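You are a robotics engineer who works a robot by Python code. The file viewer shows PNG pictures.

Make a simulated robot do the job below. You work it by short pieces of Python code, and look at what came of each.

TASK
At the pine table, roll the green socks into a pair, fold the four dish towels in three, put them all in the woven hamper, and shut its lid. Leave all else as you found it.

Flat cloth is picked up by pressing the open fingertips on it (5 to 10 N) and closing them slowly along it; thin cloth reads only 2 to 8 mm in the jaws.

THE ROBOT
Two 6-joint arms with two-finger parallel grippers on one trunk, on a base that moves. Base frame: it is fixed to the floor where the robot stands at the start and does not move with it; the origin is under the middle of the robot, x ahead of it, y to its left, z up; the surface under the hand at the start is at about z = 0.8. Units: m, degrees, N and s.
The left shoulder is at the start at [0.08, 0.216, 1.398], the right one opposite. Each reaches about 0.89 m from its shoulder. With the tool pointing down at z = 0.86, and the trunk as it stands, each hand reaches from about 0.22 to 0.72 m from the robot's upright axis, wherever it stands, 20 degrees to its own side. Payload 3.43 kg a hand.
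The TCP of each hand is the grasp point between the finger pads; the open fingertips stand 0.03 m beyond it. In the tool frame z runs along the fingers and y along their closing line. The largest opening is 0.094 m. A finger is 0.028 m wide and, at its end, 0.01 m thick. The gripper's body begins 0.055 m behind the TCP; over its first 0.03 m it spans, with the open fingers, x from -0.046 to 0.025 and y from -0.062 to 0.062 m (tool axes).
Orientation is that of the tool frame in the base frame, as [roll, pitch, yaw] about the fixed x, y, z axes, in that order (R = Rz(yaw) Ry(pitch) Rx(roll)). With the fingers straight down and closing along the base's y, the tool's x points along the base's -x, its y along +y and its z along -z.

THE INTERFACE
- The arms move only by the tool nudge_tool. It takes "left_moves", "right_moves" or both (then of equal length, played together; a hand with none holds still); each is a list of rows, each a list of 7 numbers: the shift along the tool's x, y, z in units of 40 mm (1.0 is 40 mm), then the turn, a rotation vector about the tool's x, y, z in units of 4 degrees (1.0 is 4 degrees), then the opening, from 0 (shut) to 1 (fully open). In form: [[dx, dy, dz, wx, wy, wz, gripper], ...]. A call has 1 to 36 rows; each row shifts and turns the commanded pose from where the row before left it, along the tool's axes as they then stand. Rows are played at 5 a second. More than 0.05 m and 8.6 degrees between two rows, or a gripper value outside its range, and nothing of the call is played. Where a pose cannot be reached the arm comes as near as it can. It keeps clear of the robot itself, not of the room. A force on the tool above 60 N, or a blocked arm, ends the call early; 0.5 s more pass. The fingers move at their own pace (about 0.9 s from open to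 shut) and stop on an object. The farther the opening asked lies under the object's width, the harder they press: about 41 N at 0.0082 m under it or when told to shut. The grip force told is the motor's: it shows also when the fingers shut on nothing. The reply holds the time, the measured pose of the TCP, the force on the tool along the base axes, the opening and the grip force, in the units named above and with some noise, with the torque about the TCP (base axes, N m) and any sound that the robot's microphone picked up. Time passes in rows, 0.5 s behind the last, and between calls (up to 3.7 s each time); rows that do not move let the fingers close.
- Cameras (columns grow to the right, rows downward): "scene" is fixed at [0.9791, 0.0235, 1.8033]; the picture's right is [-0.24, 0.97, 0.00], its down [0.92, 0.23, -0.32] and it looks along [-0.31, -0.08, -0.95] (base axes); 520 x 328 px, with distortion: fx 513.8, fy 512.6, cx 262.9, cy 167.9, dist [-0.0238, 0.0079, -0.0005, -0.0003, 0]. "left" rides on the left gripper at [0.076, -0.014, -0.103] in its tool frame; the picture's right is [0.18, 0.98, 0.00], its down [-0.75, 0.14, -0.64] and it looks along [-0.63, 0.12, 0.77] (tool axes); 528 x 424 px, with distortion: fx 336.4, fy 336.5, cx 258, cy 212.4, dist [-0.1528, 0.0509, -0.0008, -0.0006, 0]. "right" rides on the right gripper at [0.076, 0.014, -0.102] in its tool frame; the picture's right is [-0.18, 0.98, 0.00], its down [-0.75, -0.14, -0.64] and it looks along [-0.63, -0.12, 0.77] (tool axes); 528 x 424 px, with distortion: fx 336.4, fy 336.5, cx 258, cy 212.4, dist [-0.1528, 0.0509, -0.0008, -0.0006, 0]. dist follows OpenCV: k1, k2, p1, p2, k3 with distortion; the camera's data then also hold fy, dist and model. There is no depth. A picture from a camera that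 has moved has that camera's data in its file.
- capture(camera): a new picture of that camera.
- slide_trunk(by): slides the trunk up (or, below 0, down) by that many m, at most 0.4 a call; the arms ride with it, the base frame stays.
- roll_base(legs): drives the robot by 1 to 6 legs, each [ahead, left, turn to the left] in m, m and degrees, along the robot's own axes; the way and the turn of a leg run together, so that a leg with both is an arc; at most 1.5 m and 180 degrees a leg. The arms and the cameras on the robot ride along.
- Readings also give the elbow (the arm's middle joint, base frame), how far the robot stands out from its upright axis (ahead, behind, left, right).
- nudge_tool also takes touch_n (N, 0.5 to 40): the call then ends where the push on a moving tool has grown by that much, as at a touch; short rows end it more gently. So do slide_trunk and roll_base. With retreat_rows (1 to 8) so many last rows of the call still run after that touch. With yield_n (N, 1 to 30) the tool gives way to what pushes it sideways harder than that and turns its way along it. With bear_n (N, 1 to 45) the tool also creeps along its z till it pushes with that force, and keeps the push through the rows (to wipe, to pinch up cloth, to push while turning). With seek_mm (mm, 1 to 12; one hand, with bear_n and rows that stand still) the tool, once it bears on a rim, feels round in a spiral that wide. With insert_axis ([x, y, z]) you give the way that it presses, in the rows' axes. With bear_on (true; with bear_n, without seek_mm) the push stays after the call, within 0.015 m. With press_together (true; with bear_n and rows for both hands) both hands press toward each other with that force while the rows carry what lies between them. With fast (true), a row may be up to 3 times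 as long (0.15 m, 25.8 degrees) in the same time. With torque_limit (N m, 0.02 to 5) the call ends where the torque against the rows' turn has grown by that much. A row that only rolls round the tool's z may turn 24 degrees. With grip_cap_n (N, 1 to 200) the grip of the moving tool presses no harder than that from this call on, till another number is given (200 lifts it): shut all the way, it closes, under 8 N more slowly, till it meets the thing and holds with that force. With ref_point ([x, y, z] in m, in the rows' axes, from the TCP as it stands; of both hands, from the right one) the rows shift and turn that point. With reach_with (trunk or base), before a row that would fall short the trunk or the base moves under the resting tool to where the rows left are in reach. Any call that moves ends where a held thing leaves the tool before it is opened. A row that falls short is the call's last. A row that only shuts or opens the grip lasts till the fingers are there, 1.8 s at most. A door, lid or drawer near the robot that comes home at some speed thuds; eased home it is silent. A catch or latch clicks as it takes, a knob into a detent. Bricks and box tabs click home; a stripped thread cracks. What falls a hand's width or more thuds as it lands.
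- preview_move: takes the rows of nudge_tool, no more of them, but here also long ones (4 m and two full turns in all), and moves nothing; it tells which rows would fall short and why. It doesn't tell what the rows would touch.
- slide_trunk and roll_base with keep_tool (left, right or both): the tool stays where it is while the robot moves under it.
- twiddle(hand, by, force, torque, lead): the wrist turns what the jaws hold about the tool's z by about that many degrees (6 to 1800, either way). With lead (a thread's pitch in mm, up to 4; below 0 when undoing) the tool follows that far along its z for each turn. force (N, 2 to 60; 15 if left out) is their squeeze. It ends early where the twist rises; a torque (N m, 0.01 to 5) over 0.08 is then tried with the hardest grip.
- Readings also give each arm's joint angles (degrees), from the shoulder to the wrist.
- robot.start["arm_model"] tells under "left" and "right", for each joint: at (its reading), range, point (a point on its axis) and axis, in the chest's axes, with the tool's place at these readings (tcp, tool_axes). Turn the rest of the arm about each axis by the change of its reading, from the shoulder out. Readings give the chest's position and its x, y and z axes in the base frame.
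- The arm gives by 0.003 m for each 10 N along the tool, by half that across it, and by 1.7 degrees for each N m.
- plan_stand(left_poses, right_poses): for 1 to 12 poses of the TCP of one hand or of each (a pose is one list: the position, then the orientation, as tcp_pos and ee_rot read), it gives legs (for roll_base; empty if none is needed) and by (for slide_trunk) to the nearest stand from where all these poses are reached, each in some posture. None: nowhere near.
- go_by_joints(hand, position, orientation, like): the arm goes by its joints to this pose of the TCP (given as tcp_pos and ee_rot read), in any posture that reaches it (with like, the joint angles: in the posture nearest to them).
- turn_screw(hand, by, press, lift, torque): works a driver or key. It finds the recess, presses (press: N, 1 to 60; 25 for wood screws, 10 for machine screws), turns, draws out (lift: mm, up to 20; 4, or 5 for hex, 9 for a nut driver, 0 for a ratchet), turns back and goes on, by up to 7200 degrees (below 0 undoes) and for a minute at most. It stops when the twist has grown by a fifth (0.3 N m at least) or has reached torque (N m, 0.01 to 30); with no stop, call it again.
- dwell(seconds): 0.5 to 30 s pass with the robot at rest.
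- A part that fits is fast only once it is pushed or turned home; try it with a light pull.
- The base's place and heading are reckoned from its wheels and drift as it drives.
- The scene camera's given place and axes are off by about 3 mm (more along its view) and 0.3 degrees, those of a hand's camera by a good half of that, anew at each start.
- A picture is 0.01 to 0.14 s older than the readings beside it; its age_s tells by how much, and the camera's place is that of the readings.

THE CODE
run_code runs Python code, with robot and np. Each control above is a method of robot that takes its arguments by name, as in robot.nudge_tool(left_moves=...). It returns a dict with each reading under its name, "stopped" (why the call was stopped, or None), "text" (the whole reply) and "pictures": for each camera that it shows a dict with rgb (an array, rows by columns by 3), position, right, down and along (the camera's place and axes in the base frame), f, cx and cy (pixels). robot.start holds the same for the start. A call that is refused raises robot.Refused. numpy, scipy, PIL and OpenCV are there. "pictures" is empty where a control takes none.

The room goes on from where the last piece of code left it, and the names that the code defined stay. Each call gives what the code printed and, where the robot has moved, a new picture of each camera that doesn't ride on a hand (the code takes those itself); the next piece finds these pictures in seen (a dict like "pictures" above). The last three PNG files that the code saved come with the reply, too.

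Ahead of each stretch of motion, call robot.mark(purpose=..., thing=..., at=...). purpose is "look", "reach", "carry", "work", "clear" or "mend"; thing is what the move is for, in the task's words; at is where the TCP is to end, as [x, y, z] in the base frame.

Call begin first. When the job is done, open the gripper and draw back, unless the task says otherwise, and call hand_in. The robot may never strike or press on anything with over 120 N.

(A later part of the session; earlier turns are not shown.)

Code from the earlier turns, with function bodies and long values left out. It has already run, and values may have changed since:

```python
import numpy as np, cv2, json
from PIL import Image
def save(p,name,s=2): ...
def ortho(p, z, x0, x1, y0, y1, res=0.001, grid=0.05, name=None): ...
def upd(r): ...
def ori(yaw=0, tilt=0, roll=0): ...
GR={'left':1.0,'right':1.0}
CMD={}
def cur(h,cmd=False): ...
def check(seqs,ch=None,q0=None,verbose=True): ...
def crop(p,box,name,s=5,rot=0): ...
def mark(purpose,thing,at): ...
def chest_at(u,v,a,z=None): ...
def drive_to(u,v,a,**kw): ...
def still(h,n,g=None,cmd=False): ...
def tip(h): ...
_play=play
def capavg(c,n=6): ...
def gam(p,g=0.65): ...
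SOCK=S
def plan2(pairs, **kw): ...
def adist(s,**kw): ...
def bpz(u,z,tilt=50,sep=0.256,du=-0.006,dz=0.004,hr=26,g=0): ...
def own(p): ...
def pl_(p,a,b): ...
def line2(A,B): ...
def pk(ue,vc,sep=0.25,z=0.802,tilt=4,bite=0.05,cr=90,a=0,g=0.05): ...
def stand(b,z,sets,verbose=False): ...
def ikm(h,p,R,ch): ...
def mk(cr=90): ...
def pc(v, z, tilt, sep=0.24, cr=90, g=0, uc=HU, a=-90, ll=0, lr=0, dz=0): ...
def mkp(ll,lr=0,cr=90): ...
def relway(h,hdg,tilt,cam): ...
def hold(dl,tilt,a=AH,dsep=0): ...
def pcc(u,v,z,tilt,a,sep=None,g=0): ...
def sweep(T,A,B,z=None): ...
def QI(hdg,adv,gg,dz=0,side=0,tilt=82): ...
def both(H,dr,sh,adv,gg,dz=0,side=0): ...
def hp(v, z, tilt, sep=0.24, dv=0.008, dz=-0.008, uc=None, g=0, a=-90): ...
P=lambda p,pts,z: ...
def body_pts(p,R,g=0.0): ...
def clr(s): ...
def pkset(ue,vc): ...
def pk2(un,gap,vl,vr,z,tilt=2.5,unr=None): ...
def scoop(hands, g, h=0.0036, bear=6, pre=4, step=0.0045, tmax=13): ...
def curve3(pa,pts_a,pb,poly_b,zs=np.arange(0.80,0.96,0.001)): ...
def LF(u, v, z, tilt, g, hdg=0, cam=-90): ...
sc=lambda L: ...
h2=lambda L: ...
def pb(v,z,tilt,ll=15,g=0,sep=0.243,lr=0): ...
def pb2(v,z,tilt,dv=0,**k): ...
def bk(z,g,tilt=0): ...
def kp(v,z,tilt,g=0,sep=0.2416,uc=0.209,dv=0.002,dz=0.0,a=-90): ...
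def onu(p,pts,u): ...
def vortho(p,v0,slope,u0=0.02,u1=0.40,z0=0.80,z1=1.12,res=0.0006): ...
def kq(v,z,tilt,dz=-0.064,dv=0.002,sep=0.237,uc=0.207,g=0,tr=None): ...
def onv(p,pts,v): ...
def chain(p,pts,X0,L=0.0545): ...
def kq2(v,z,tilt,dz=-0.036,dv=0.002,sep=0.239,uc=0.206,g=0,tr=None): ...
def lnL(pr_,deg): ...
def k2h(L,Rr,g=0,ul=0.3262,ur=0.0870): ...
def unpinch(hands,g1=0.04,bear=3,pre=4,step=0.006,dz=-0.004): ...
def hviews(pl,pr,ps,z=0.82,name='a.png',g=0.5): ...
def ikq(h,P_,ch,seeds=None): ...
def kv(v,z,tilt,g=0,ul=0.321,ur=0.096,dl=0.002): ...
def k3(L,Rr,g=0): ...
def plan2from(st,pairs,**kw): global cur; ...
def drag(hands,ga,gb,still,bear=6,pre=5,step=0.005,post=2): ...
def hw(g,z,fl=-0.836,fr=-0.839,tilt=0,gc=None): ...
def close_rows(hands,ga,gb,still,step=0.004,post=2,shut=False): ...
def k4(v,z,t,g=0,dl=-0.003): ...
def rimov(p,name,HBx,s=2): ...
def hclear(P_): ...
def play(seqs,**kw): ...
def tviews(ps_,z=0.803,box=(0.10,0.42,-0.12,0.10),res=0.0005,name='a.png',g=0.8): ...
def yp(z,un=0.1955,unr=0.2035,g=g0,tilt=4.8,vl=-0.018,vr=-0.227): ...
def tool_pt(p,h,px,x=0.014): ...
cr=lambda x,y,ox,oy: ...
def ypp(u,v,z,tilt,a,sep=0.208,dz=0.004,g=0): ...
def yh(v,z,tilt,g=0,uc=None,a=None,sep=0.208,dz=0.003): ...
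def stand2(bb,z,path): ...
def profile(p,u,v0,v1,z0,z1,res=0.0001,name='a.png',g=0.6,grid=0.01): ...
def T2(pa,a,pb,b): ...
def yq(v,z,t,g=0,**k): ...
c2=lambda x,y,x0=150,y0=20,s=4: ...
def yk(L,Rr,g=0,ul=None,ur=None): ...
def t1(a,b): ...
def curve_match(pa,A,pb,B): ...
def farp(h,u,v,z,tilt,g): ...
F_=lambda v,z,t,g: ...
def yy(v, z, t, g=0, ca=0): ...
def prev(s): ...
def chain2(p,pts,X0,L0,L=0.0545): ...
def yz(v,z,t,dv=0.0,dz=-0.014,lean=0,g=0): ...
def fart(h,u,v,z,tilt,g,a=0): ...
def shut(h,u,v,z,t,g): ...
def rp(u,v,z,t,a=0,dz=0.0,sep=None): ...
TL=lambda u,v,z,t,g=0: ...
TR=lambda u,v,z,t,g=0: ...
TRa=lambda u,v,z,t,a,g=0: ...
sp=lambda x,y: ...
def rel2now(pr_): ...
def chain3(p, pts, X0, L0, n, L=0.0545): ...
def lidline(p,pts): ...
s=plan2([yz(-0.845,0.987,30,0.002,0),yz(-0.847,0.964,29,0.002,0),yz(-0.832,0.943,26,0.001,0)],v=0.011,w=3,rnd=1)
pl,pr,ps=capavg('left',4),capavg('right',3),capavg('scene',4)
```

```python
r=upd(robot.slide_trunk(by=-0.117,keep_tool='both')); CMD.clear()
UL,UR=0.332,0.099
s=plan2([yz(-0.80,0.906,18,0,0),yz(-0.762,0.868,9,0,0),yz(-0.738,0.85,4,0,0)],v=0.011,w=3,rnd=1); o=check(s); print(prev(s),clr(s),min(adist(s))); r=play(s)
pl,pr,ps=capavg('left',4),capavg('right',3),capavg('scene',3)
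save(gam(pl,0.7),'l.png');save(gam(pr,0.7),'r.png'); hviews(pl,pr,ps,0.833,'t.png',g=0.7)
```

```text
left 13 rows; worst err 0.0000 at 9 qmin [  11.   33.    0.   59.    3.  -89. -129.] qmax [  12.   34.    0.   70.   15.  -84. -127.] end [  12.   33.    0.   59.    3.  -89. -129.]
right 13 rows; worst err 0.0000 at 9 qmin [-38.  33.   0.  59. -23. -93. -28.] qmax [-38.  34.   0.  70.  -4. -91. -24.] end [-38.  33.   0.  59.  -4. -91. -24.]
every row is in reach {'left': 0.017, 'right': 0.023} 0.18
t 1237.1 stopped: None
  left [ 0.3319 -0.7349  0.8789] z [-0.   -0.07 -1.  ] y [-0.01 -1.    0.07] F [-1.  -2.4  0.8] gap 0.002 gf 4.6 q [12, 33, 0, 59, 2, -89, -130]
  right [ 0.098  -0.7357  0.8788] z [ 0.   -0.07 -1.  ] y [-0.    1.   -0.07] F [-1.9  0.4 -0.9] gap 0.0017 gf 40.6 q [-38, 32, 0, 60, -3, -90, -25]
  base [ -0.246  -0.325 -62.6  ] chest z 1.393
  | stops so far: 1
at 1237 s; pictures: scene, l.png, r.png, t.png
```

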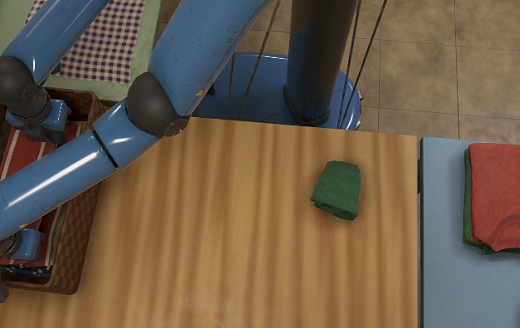

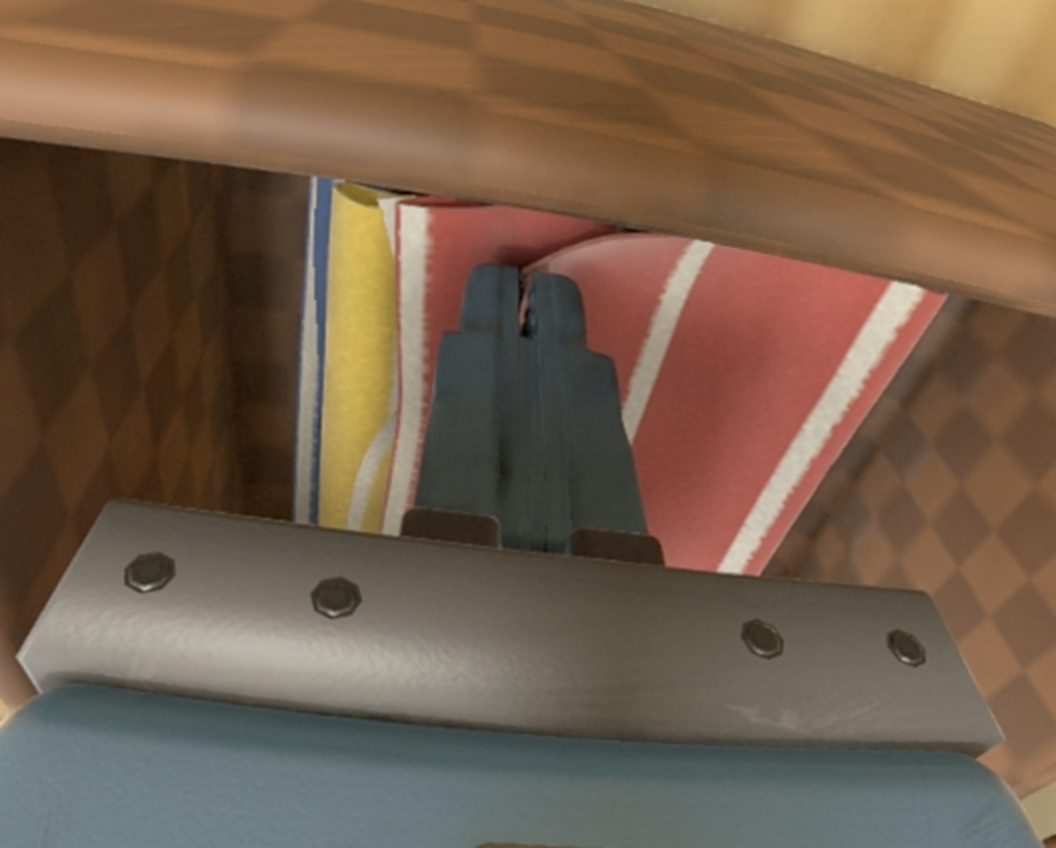

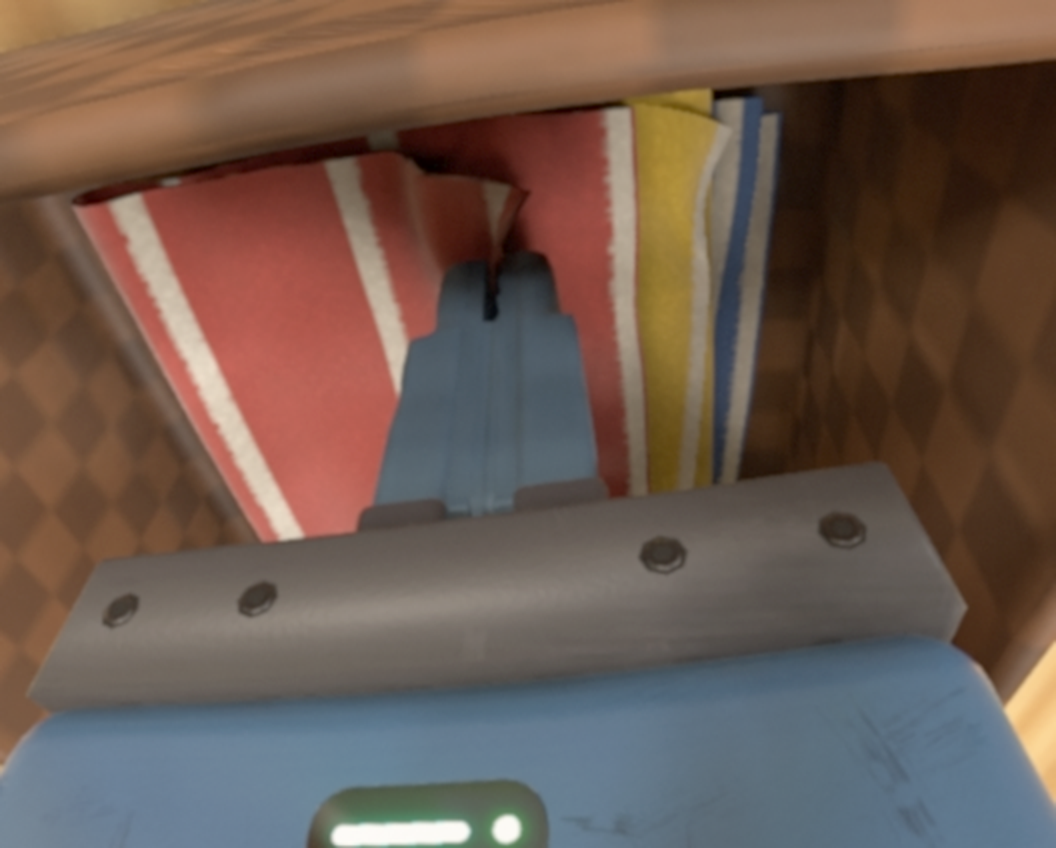

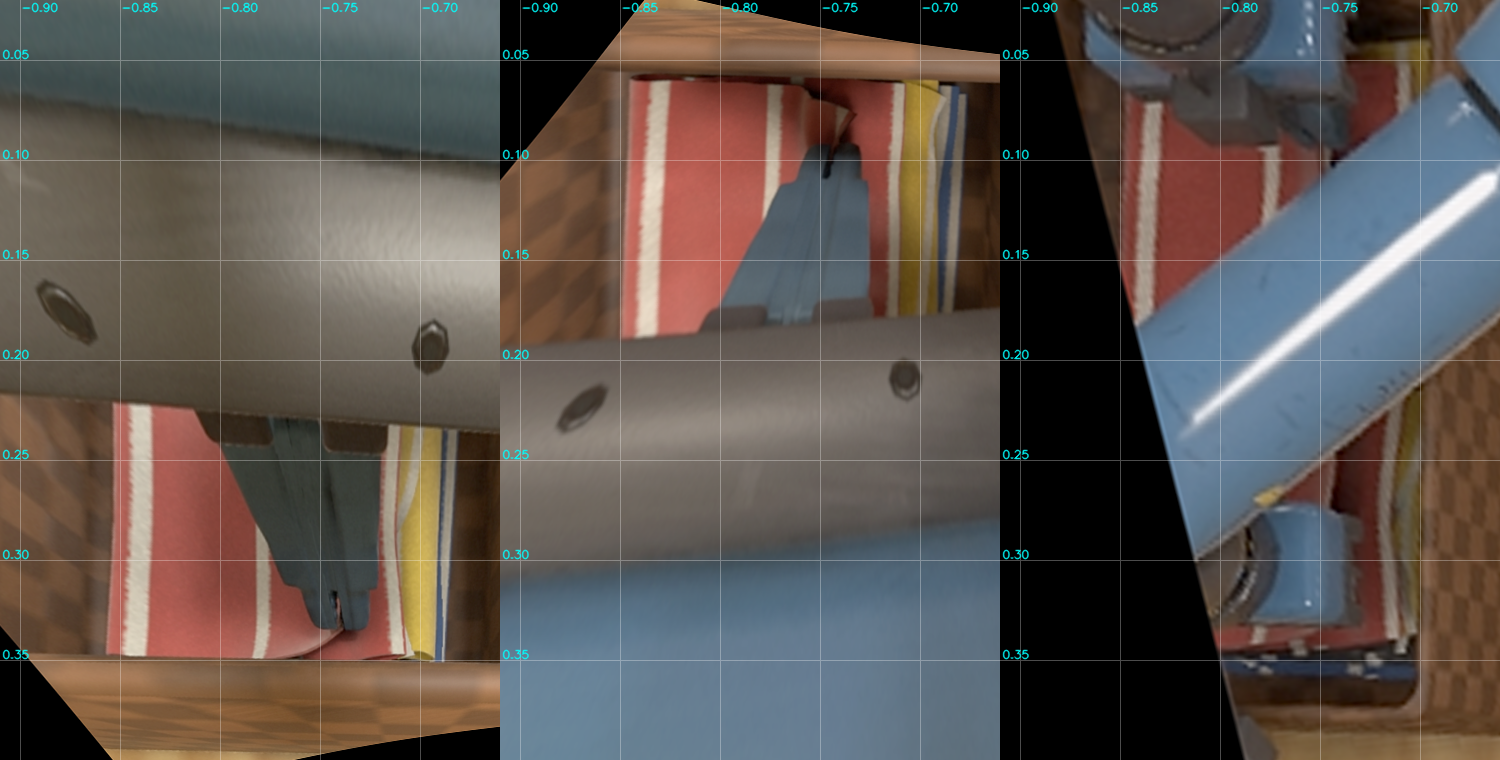

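```python
import inspect
pl=capavg('left',3);pr=capavg('right',3);ps=capavg('scene',3)
print(tip('left'),tip('right'),GR)
save(gam(pl,0.6),'l.png');save(gam(pr,0.6),'r.png');hviews(pl,pr,ps,z=0.833)
```

```text
[ 0.3319 -0.737   0.849 ] [ 0.0982 -0.7377  0.8489] {'left': 0.0, 'right': 0.0}
at 1237 s; pictures: r.png, t.png, a.png
```

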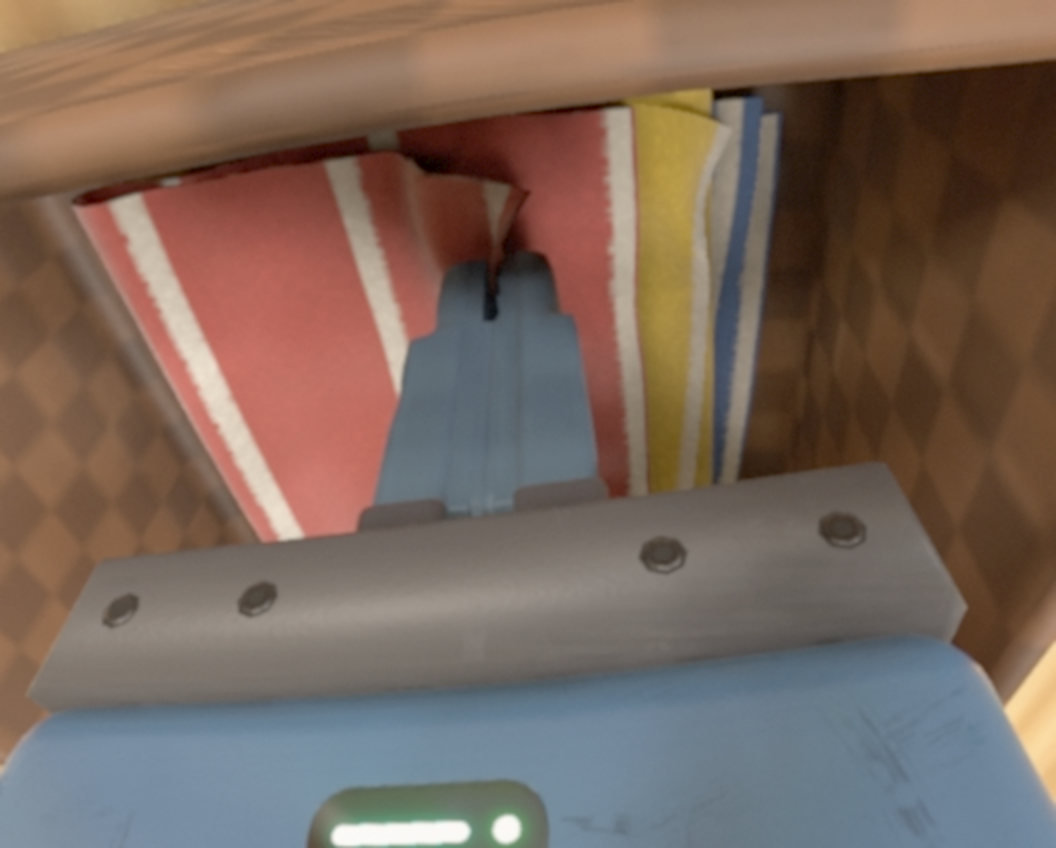

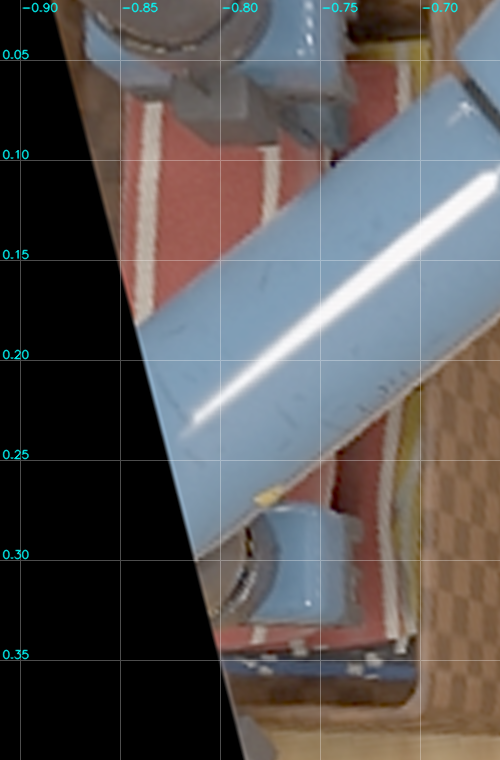

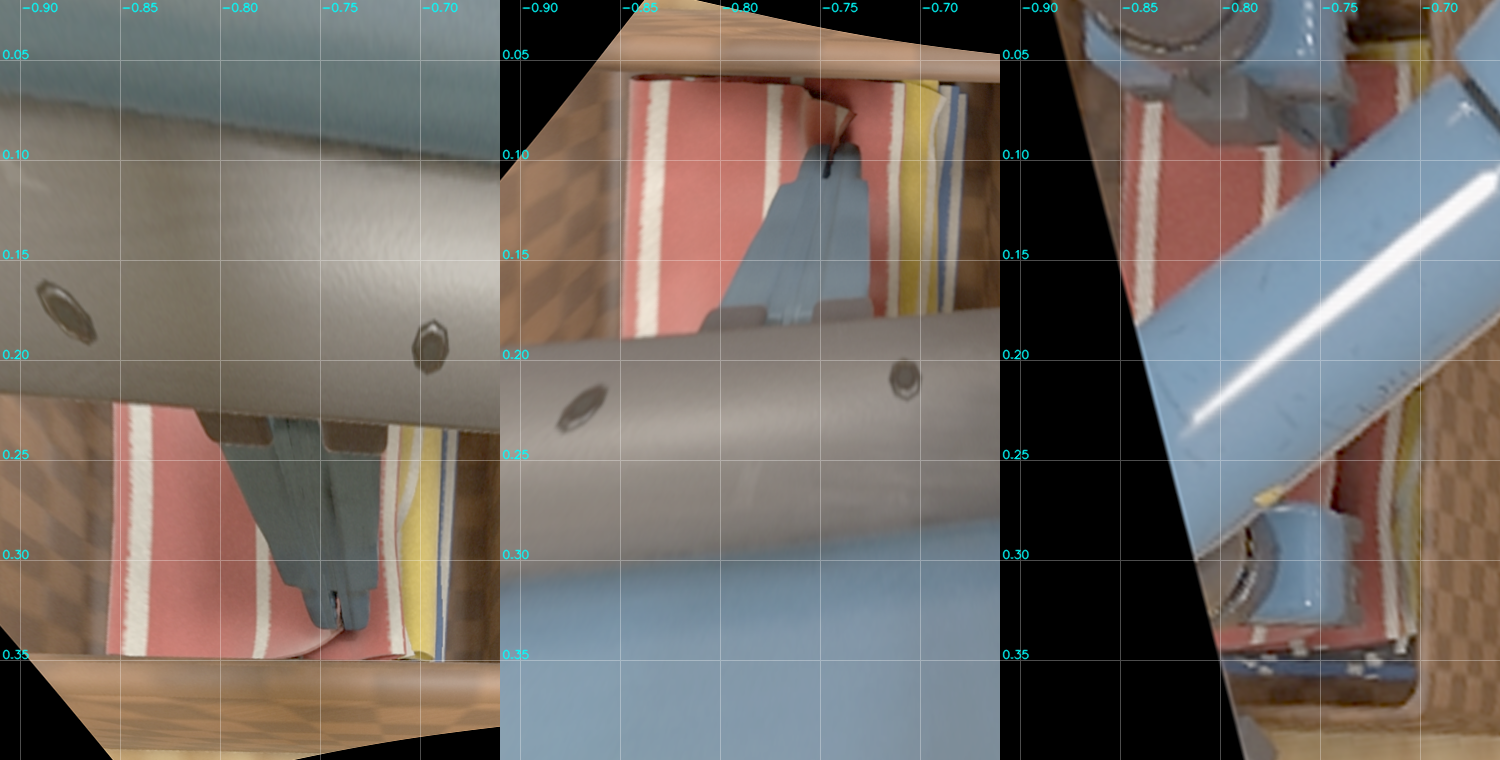

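```python
s=plan2([yk((-0.722,0.843,0),(-0.725,0.843,0),0)],v=0.012,rnd=1)
print(clr(s),prev(s)); check(s)
mark('work','red dish towel',[0.215,-0.724,0.873])
r=play(s)
pl=capavg('left',3);pr=capavg('right',3);ps=capavg('scene',3)
save(gam(pl,0.6),'l.png');save(gam(pr,0.6),'r.png');hviews(pl,pr,ps,z=0.833)
```

```text
{'left': 0.007, 'right': 0.016} every row is in reach
left 3 rows; worst err 0.0000 at 1 qmin [  12.   33.    0.   57.    0.  -91. -130.] qmax [  12.   33.    0.   59.    2.  -89. -129.] end [  12.   33.    0.   57.    0.  -91. -129.]
right 3 rows; worst err 0.0000 at 1 qmin [-38.  33.   0.  57.  -3. -91. -25.] qmax [-38.  33.   0.  59.   0. -91. -25.] end [-38.  33.   0.  57.   0. -91. -25.]
t 1238.2 stopped: None
  left [ 0.3318 -0.7225  0.873 ] z [ 0.  0. -1.] y [ 0. -1. -0.] F [-1.  -3.5  0.6] gap 0.002 gf 4.6 q [12, 33, 0, 58, 0, -91, -129]
  right [ 0.0991 -0.7247  0.8732] z [-0.  0. -1.] y [0. 1. 0.] F [-1.4 -0.8  0.2] gap 0.0017 gf 41.3 q [-38, 33, 0, 58, 0, -91, -24]
  base [ -0.246  -0.325 -62.6  ] chest z 1.393
  | stops so far: 1
at 1238 s; pictures: scene, r.png, t.png, a.png
```

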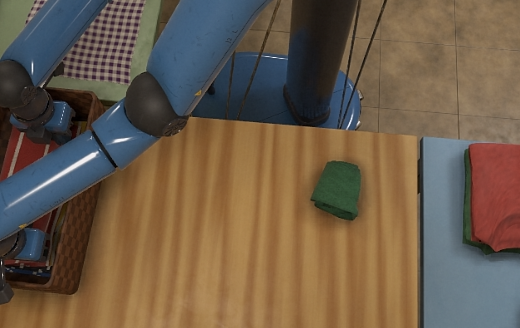

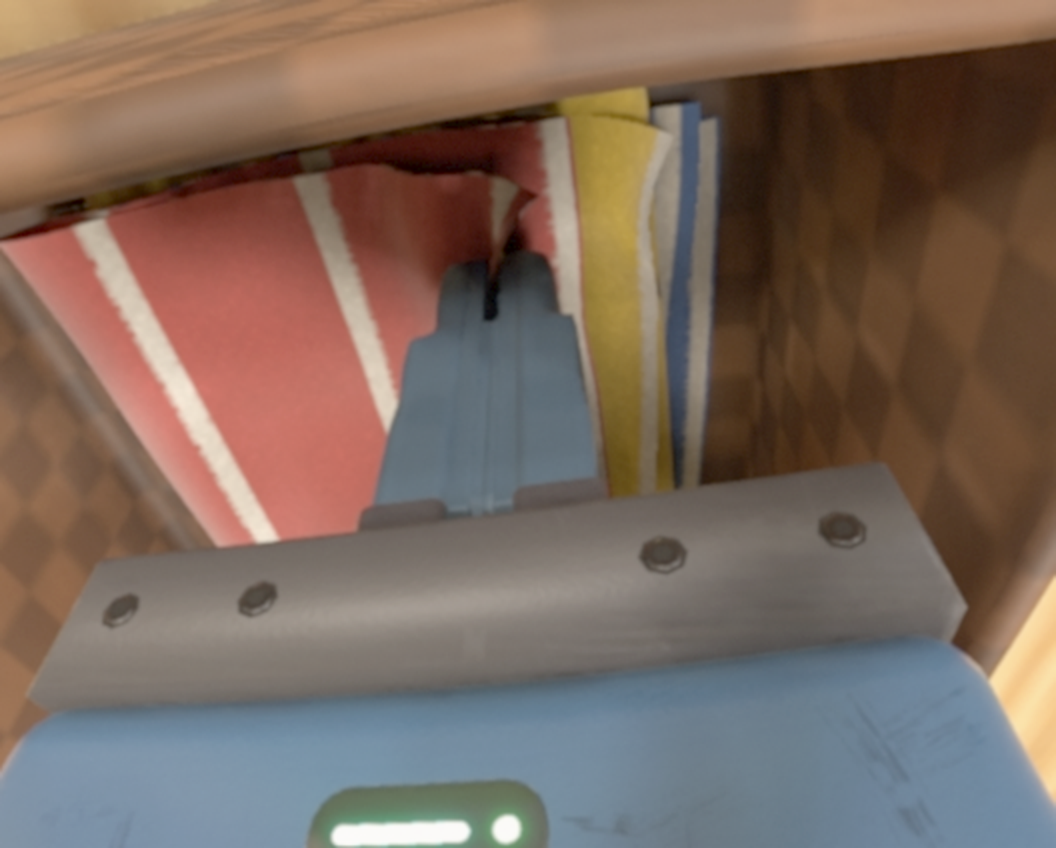

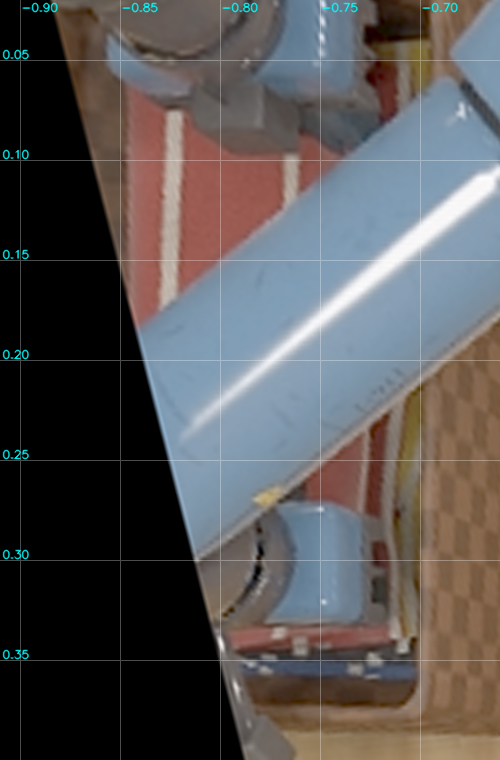

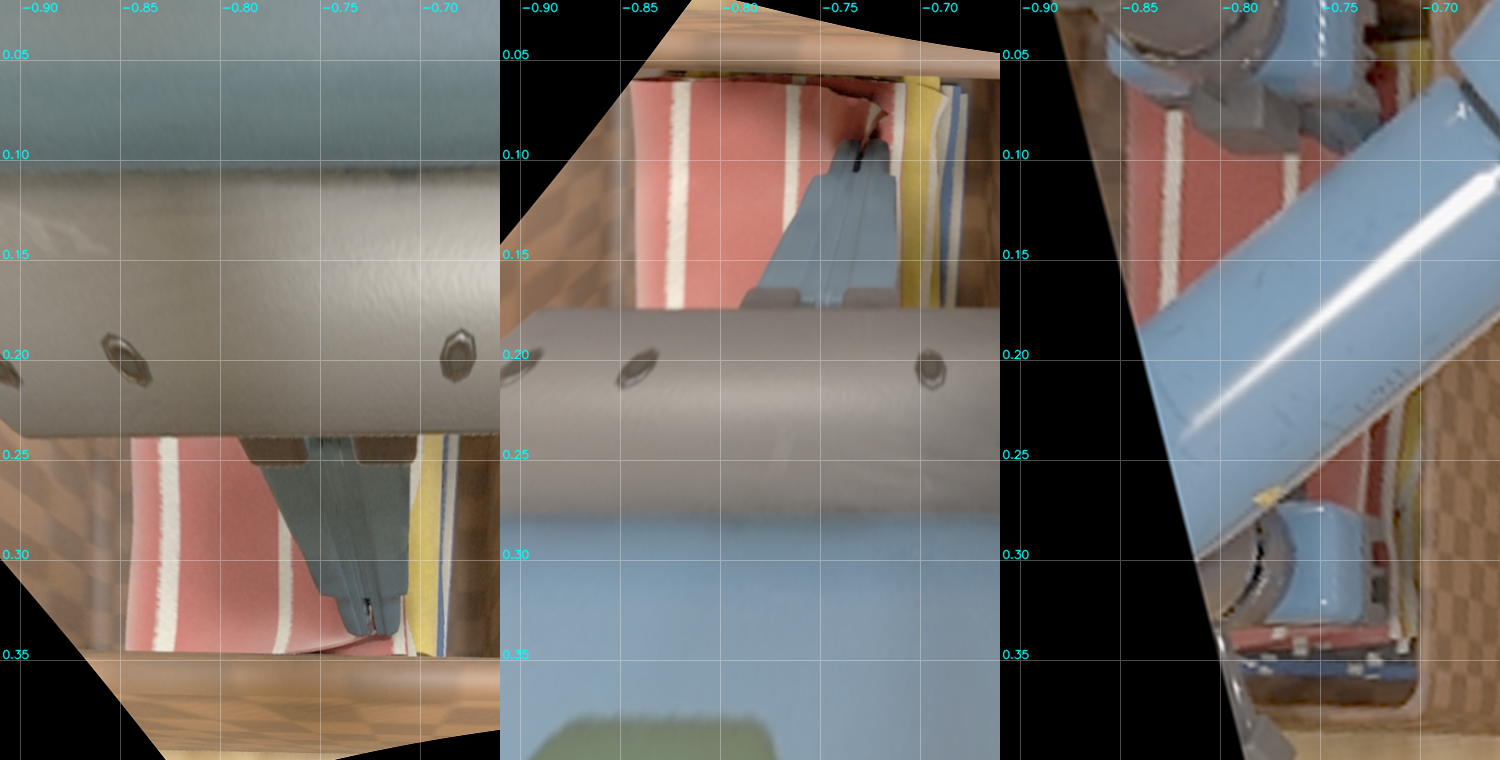

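```python
for L,Rr in [((-0.722,0.843,0),(-0.725,0.843,0)),((-0.721,0.85,0),(-0.722,0.85,-1)),((-0.72,0.865,-2),(-0.718,0.865,-2)),((-0.718,0.88,-3),(-0.716,0.88,-3)),((-0.72,0.9,0),(-0.72,0.9,0))]:
    a=yk(L,Rr,0.022); print(L,clr({'left':[a[0]],'right':[a[1]]}))
```

```text
(-0.722, 0.843, 0) {'left': 0.007, 'right': 0.016}
(-0.721, 0.85, 0) {'left': 0.009, 'right': 0.016}
(-0.72, 0.865, -2) {'left': 0.025, 'right': 0.027}
(-0.718, 0.88, -3) {'left': 0.029, 'right': 0.033}
(-0.72, 0.9, 0) {'left': 0.031, 'right': 0.037}
at 1238 s; pictures: none, as the robot has not moved
```

```python
g=0.022
s0={h:still(h,3,g/0.094) for h in ('left','right')}
st=tuple((*cur(h)[:2],g/0.094) for h in ('left','right'))
s1=plan2from(st,[yk((-0.719,0.852,-1),(-0.721,0.852,-1),g),yk((-0.713,0.868,-3),(-0.715,0.868,-3),g),yk((-0.712,0.89,-3),(-0.714,0.89,-3),g)],v=0.012,rnd=1)
e=tuple(s1[h][-1] for h in ('left','right'))
s2=plan2from(e,[yk((-0.725,0.97,12),(-0.725,0.97,12),g)],v=0.03,rnd=1)
s={h:s0[h]+s1[h]+s2[h] for h in s0}
print(clr(s),prev(s)); check(s)
```

```text
{'left': 0.007, 'right': 0.015} every row is in reach
left 13 rows; worst err 0.0000 at 9 qmin [  12.   30.    0.   57.   -2. -106. -130.] qmax [  15.   34.    0.   86.    8.  -91. -129.] end [  15.   30.    0.   86.    8. -106. -130.]
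right 13 rows; worst err 0.0000 at 11 qmin [ -43.   32.    0.   57.  -12. -109.  -25.] qmax [-38.  33.   0.  82.   3. -91. -24.] end [ -43.   32.    0.   82.  -12. -109.  -24.]
at 1238 s; pictures: scene
```

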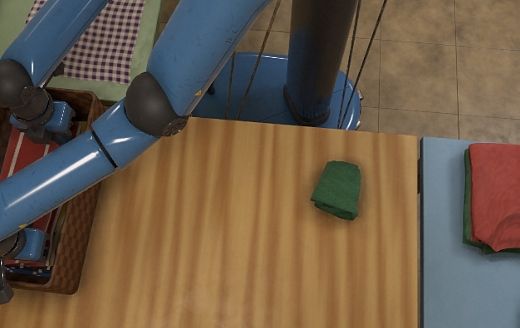

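```python
mark('clear','red dish towel',[0.215,-0.725,1.0])
r=play(s)
pl=capavg('left',3);pr=capavg('right',3);ps=capavg('scene',3)
hviews(pl,pr,ps,z=0.835);save(gam(pl,0.6),'l.png');save(gam(pr,0.6),'r.png')
```

```text
t 1241.8 stopped: None
  left [ 0.3323 -0.7187  0.9992] z [-0.   -0.21 -0.98] y [ 0.   -0.98  0.21] F [-1.2 -0.8 -1.8] gap 0.022 gf 0.0 q [15, 30, 0, 86, 8, -107, -129]
  right [ 0.0992 -0.7185  0.9993] z [ 0.   -0.21 -0.98] y [ 0.    0.98 -0.21] F [-1.4 -0.5 -1.8] gap 0.0217 gf 0.1 q [-43, 32, 0, 82, -12, -109, -24]
  base [ -0.246  -0.325 -62.6  ] chest z 1.393
  | stops so far: 1
at 1242 s; pictures: scene, a.png, l.png, r.png
```

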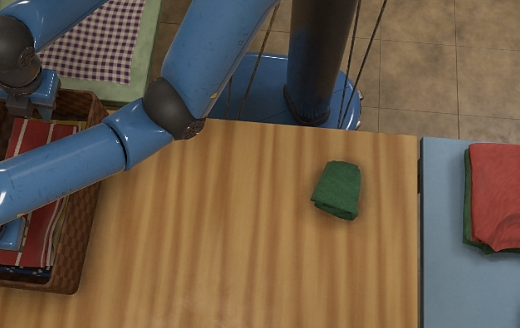

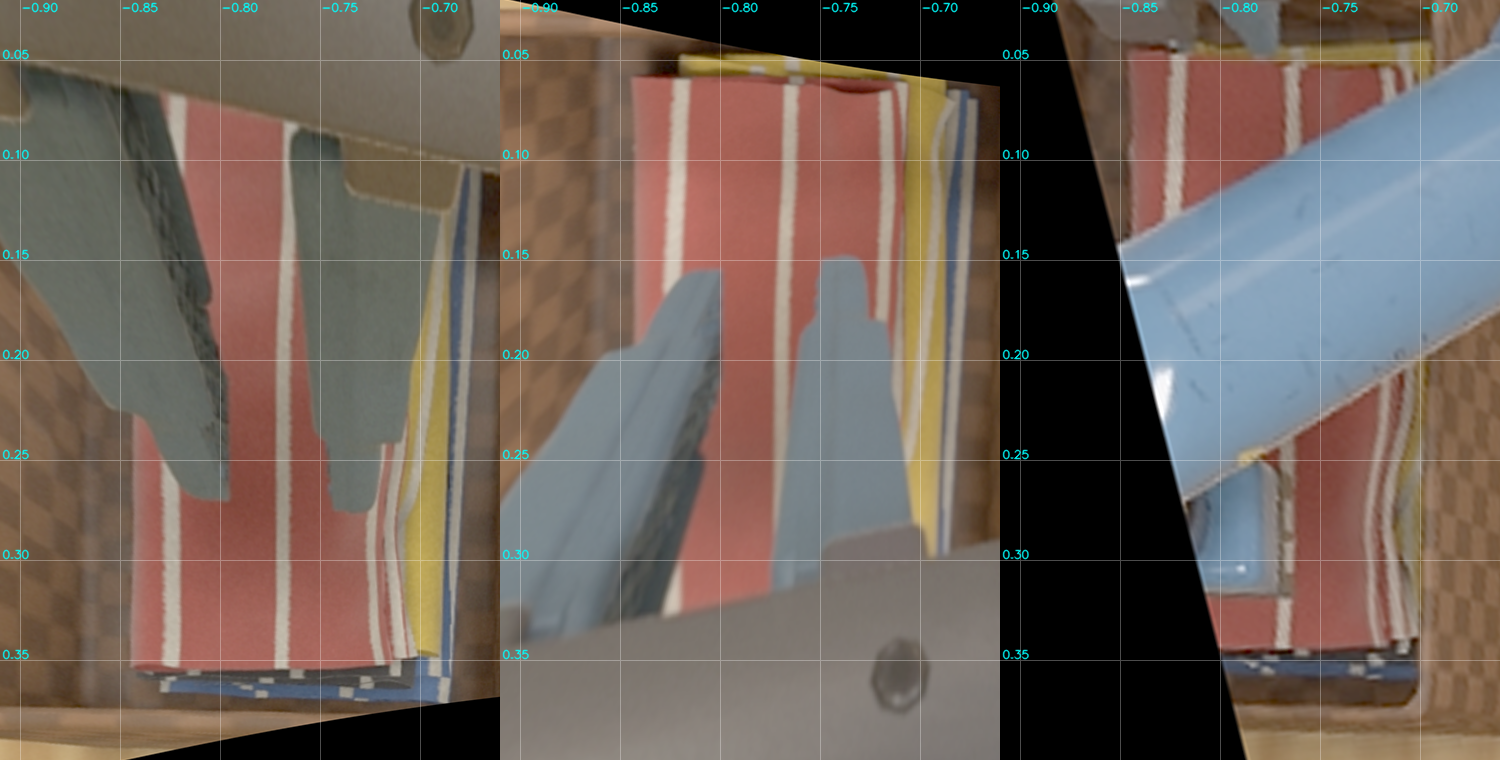

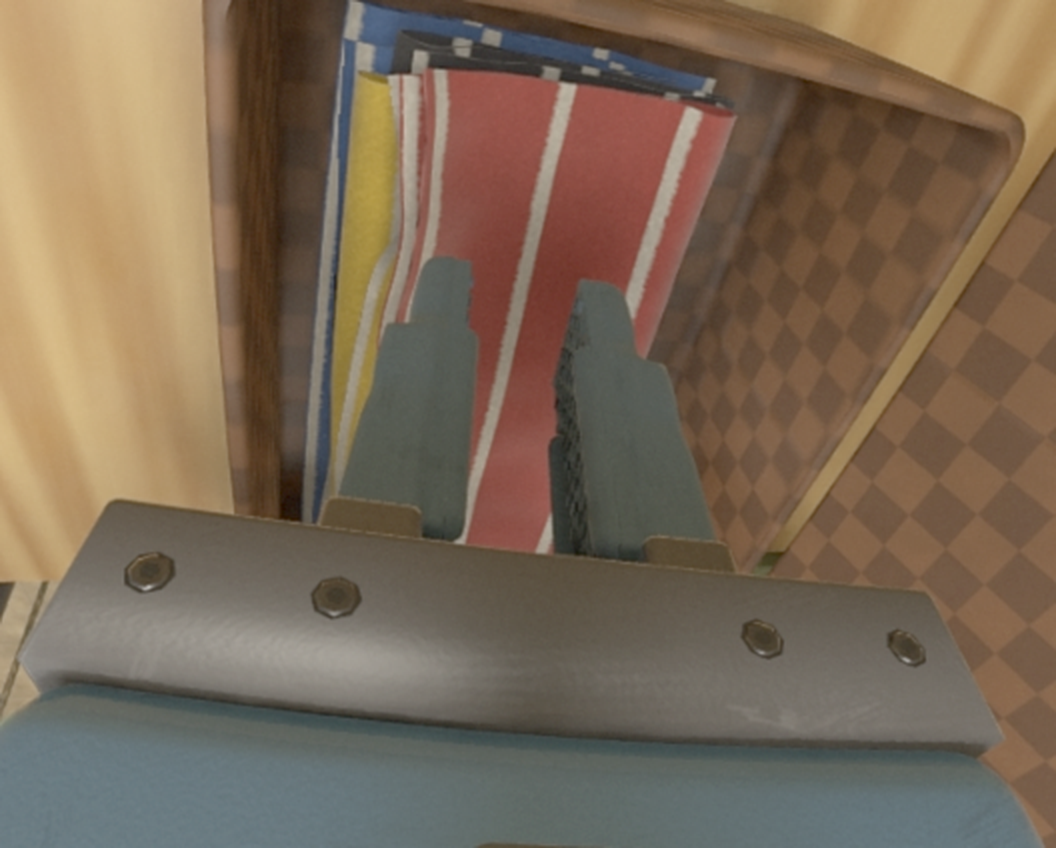

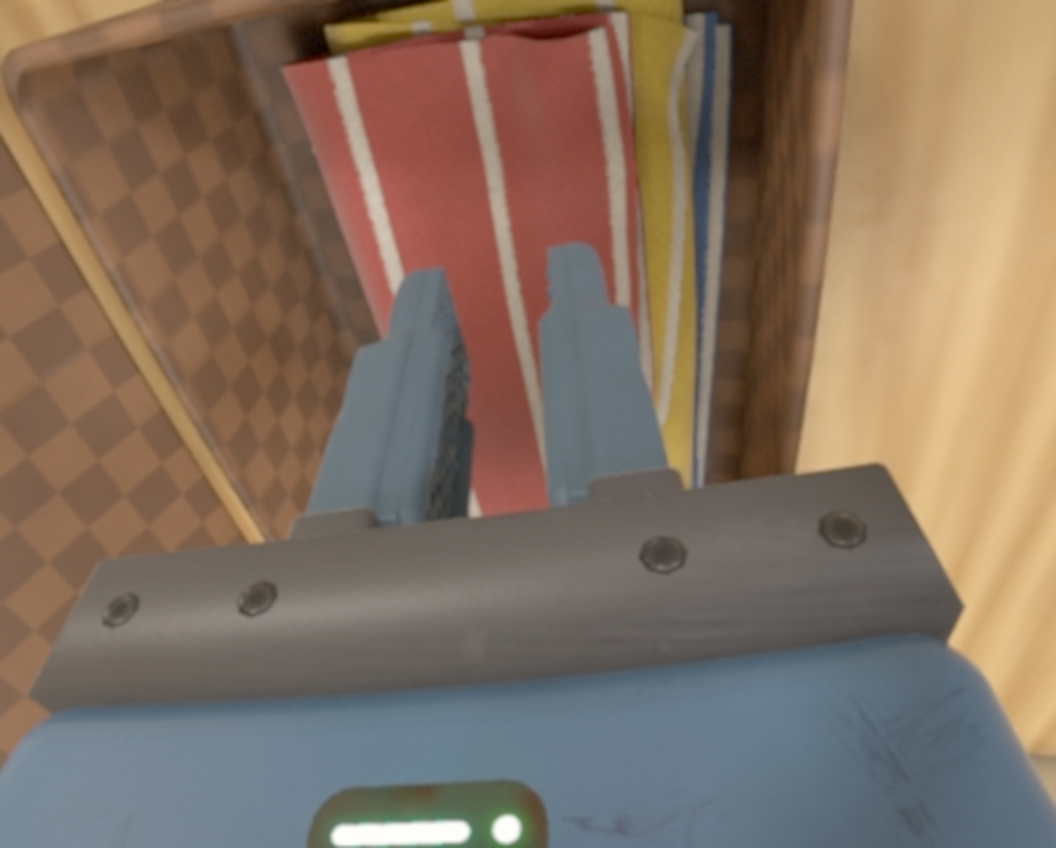

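```python
ps=capavg('scene',8)
crop(gam(ps,0.6),(295,145,385,235),'c.png',s=10)
ortho(gam(ps,0.6),0.83,0.02,0.26,-0.30,-0.06,res=0.0003,grid=0.02,name='a.png')
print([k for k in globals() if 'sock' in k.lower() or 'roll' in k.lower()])
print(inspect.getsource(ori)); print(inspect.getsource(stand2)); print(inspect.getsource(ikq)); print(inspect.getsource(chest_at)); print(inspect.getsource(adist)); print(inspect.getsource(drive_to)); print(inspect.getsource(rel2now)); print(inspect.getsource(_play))
```

```text
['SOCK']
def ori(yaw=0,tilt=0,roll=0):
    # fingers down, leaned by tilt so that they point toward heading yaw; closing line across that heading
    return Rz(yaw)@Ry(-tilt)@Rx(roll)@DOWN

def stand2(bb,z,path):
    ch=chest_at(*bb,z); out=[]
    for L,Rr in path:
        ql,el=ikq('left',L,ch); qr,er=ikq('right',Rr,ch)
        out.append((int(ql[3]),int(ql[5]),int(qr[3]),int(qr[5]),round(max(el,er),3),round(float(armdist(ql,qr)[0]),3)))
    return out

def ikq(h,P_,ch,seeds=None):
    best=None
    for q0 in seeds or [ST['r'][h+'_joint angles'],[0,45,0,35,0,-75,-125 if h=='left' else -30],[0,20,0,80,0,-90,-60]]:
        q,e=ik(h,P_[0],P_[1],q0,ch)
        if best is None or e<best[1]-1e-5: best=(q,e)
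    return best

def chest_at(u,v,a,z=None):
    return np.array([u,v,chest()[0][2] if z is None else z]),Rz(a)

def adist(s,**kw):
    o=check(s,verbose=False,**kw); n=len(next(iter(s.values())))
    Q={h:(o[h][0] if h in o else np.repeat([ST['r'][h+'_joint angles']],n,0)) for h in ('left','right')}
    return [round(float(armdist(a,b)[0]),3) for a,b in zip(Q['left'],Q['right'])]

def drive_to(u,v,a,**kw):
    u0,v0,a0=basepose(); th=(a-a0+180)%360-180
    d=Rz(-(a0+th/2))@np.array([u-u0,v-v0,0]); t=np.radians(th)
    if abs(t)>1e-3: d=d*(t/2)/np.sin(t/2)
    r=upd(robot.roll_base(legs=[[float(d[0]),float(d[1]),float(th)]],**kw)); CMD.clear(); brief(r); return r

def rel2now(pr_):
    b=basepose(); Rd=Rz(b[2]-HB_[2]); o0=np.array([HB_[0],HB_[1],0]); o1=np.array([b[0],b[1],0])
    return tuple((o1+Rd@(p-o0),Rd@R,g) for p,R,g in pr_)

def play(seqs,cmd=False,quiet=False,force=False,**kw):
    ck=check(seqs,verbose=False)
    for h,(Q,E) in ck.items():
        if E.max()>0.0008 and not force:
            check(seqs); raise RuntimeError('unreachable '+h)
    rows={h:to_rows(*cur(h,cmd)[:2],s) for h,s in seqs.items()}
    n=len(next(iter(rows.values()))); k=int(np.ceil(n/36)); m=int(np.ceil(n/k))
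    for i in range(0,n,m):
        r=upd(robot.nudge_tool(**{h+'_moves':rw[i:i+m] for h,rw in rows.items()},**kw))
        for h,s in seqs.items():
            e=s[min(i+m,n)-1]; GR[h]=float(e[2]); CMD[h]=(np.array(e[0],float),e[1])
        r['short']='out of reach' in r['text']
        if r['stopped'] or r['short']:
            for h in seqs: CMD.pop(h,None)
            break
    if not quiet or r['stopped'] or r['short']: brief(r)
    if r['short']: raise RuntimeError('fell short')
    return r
at 1242 s; pictures: c.png, a.png
```

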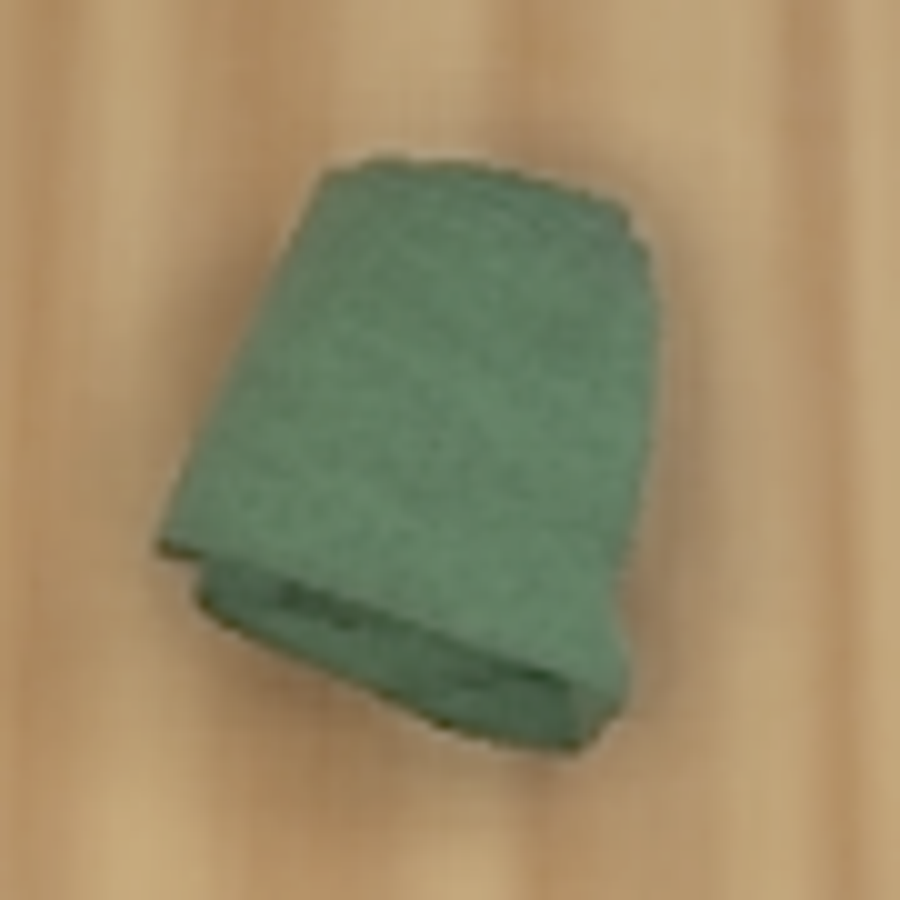

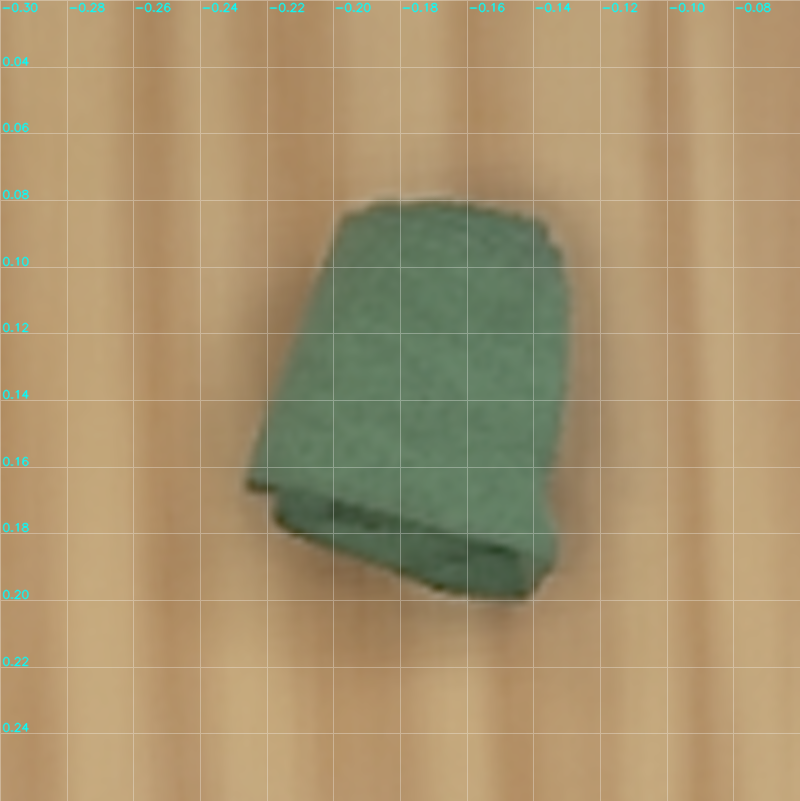

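```python
print(type(SOCK), SOCK if not isinstance(SOCK,dict) else list(SOCK.keys()))
import glob,os
print(sorted([(os.path.getmtime(f),f) for f in glob.glob('*.png')])[:60])
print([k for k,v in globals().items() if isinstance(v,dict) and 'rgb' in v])
print(robot.start['arm_model']['left'] if 0 else [ (j['range']) for j in robot.start['arm_model']['left']['joints']] if 'joints' in robot.start['arm_model']['left'] else robot.start['arm_model']['left'])
```

```text
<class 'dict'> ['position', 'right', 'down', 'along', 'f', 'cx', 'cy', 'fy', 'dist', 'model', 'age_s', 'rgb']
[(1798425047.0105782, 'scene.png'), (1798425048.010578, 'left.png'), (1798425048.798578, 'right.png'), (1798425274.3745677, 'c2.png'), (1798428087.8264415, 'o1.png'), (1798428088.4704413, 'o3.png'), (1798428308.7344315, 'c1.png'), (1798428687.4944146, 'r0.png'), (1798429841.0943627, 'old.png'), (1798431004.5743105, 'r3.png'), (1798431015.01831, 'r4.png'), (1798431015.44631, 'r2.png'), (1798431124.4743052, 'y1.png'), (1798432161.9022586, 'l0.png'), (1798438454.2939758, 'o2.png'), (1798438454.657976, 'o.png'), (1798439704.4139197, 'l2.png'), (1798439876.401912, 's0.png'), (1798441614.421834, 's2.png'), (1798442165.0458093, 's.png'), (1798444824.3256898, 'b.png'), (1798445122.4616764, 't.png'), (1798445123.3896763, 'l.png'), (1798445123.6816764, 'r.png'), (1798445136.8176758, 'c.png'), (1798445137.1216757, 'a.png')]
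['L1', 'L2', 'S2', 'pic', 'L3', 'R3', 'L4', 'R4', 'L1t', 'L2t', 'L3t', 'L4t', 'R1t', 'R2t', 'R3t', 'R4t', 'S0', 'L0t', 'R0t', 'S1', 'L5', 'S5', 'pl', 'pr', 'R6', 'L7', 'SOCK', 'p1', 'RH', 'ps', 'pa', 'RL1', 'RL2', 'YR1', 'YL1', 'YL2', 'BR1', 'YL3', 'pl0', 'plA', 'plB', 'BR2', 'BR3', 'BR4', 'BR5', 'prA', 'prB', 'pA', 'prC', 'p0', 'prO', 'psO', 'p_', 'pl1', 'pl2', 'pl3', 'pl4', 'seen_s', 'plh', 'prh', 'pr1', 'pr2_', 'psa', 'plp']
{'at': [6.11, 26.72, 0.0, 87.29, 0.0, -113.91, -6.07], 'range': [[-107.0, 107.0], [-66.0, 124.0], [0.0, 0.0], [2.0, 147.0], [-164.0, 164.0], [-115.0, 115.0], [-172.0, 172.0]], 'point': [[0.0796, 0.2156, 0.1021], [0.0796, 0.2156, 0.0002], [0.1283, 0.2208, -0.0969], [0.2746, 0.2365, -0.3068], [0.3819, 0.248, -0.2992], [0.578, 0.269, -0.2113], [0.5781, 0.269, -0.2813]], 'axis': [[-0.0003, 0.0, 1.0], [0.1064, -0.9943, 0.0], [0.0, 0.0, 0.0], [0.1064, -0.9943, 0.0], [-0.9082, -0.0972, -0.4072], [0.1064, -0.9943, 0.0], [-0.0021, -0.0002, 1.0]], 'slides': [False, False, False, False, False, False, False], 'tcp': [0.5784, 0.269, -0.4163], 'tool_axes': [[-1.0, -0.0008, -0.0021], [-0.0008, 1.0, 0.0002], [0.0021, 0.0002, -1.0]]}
at 1242 s; pictures: none, as the robot has not moved
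```

```python
save(gam(SOCK,0.6),'a.png'); print(SOCK['position'],SOCK['along'])
ims=[]
for k in ['p1','RH','L7','pa','RL1','RL2']:
    p=globals()[k]; print(k,p['position'].round(3),p['along'].round(2)); ims.append(cv2.resize(gam(p,0.6)['rgb'],(528,424)))
Image.fromarray(np.vstack([np.hstack(ims[:3]),np.hstack(ims[3:])])).save('b.png')
```

```text
[ 0.4357 -0.2953  1.8033] [-0.3181 -0.0281 -0.9476]
p1 [0.787 0.143 1.803] [-0.3  -0.11 -0.95]
RH [ 0.064 -0.733  1.236] [ 0.93 -0.35 -0.06]
L7 [ 0.192 -0.162  0.934] [-0.04 -0.81 -0.58]
pa [ 0.436 -0.295  1.803] [-0.32 -0.03 -0.95]
RL1 [ 0.45  -0.084  1.109] [ 0.49 -0.63 -0.6 ]
RL2 [ 0.442 -0.074  0.98 ] [ 0.93  0.12 -0.34]
at 1242 s; pictures: a.png, b.png
```

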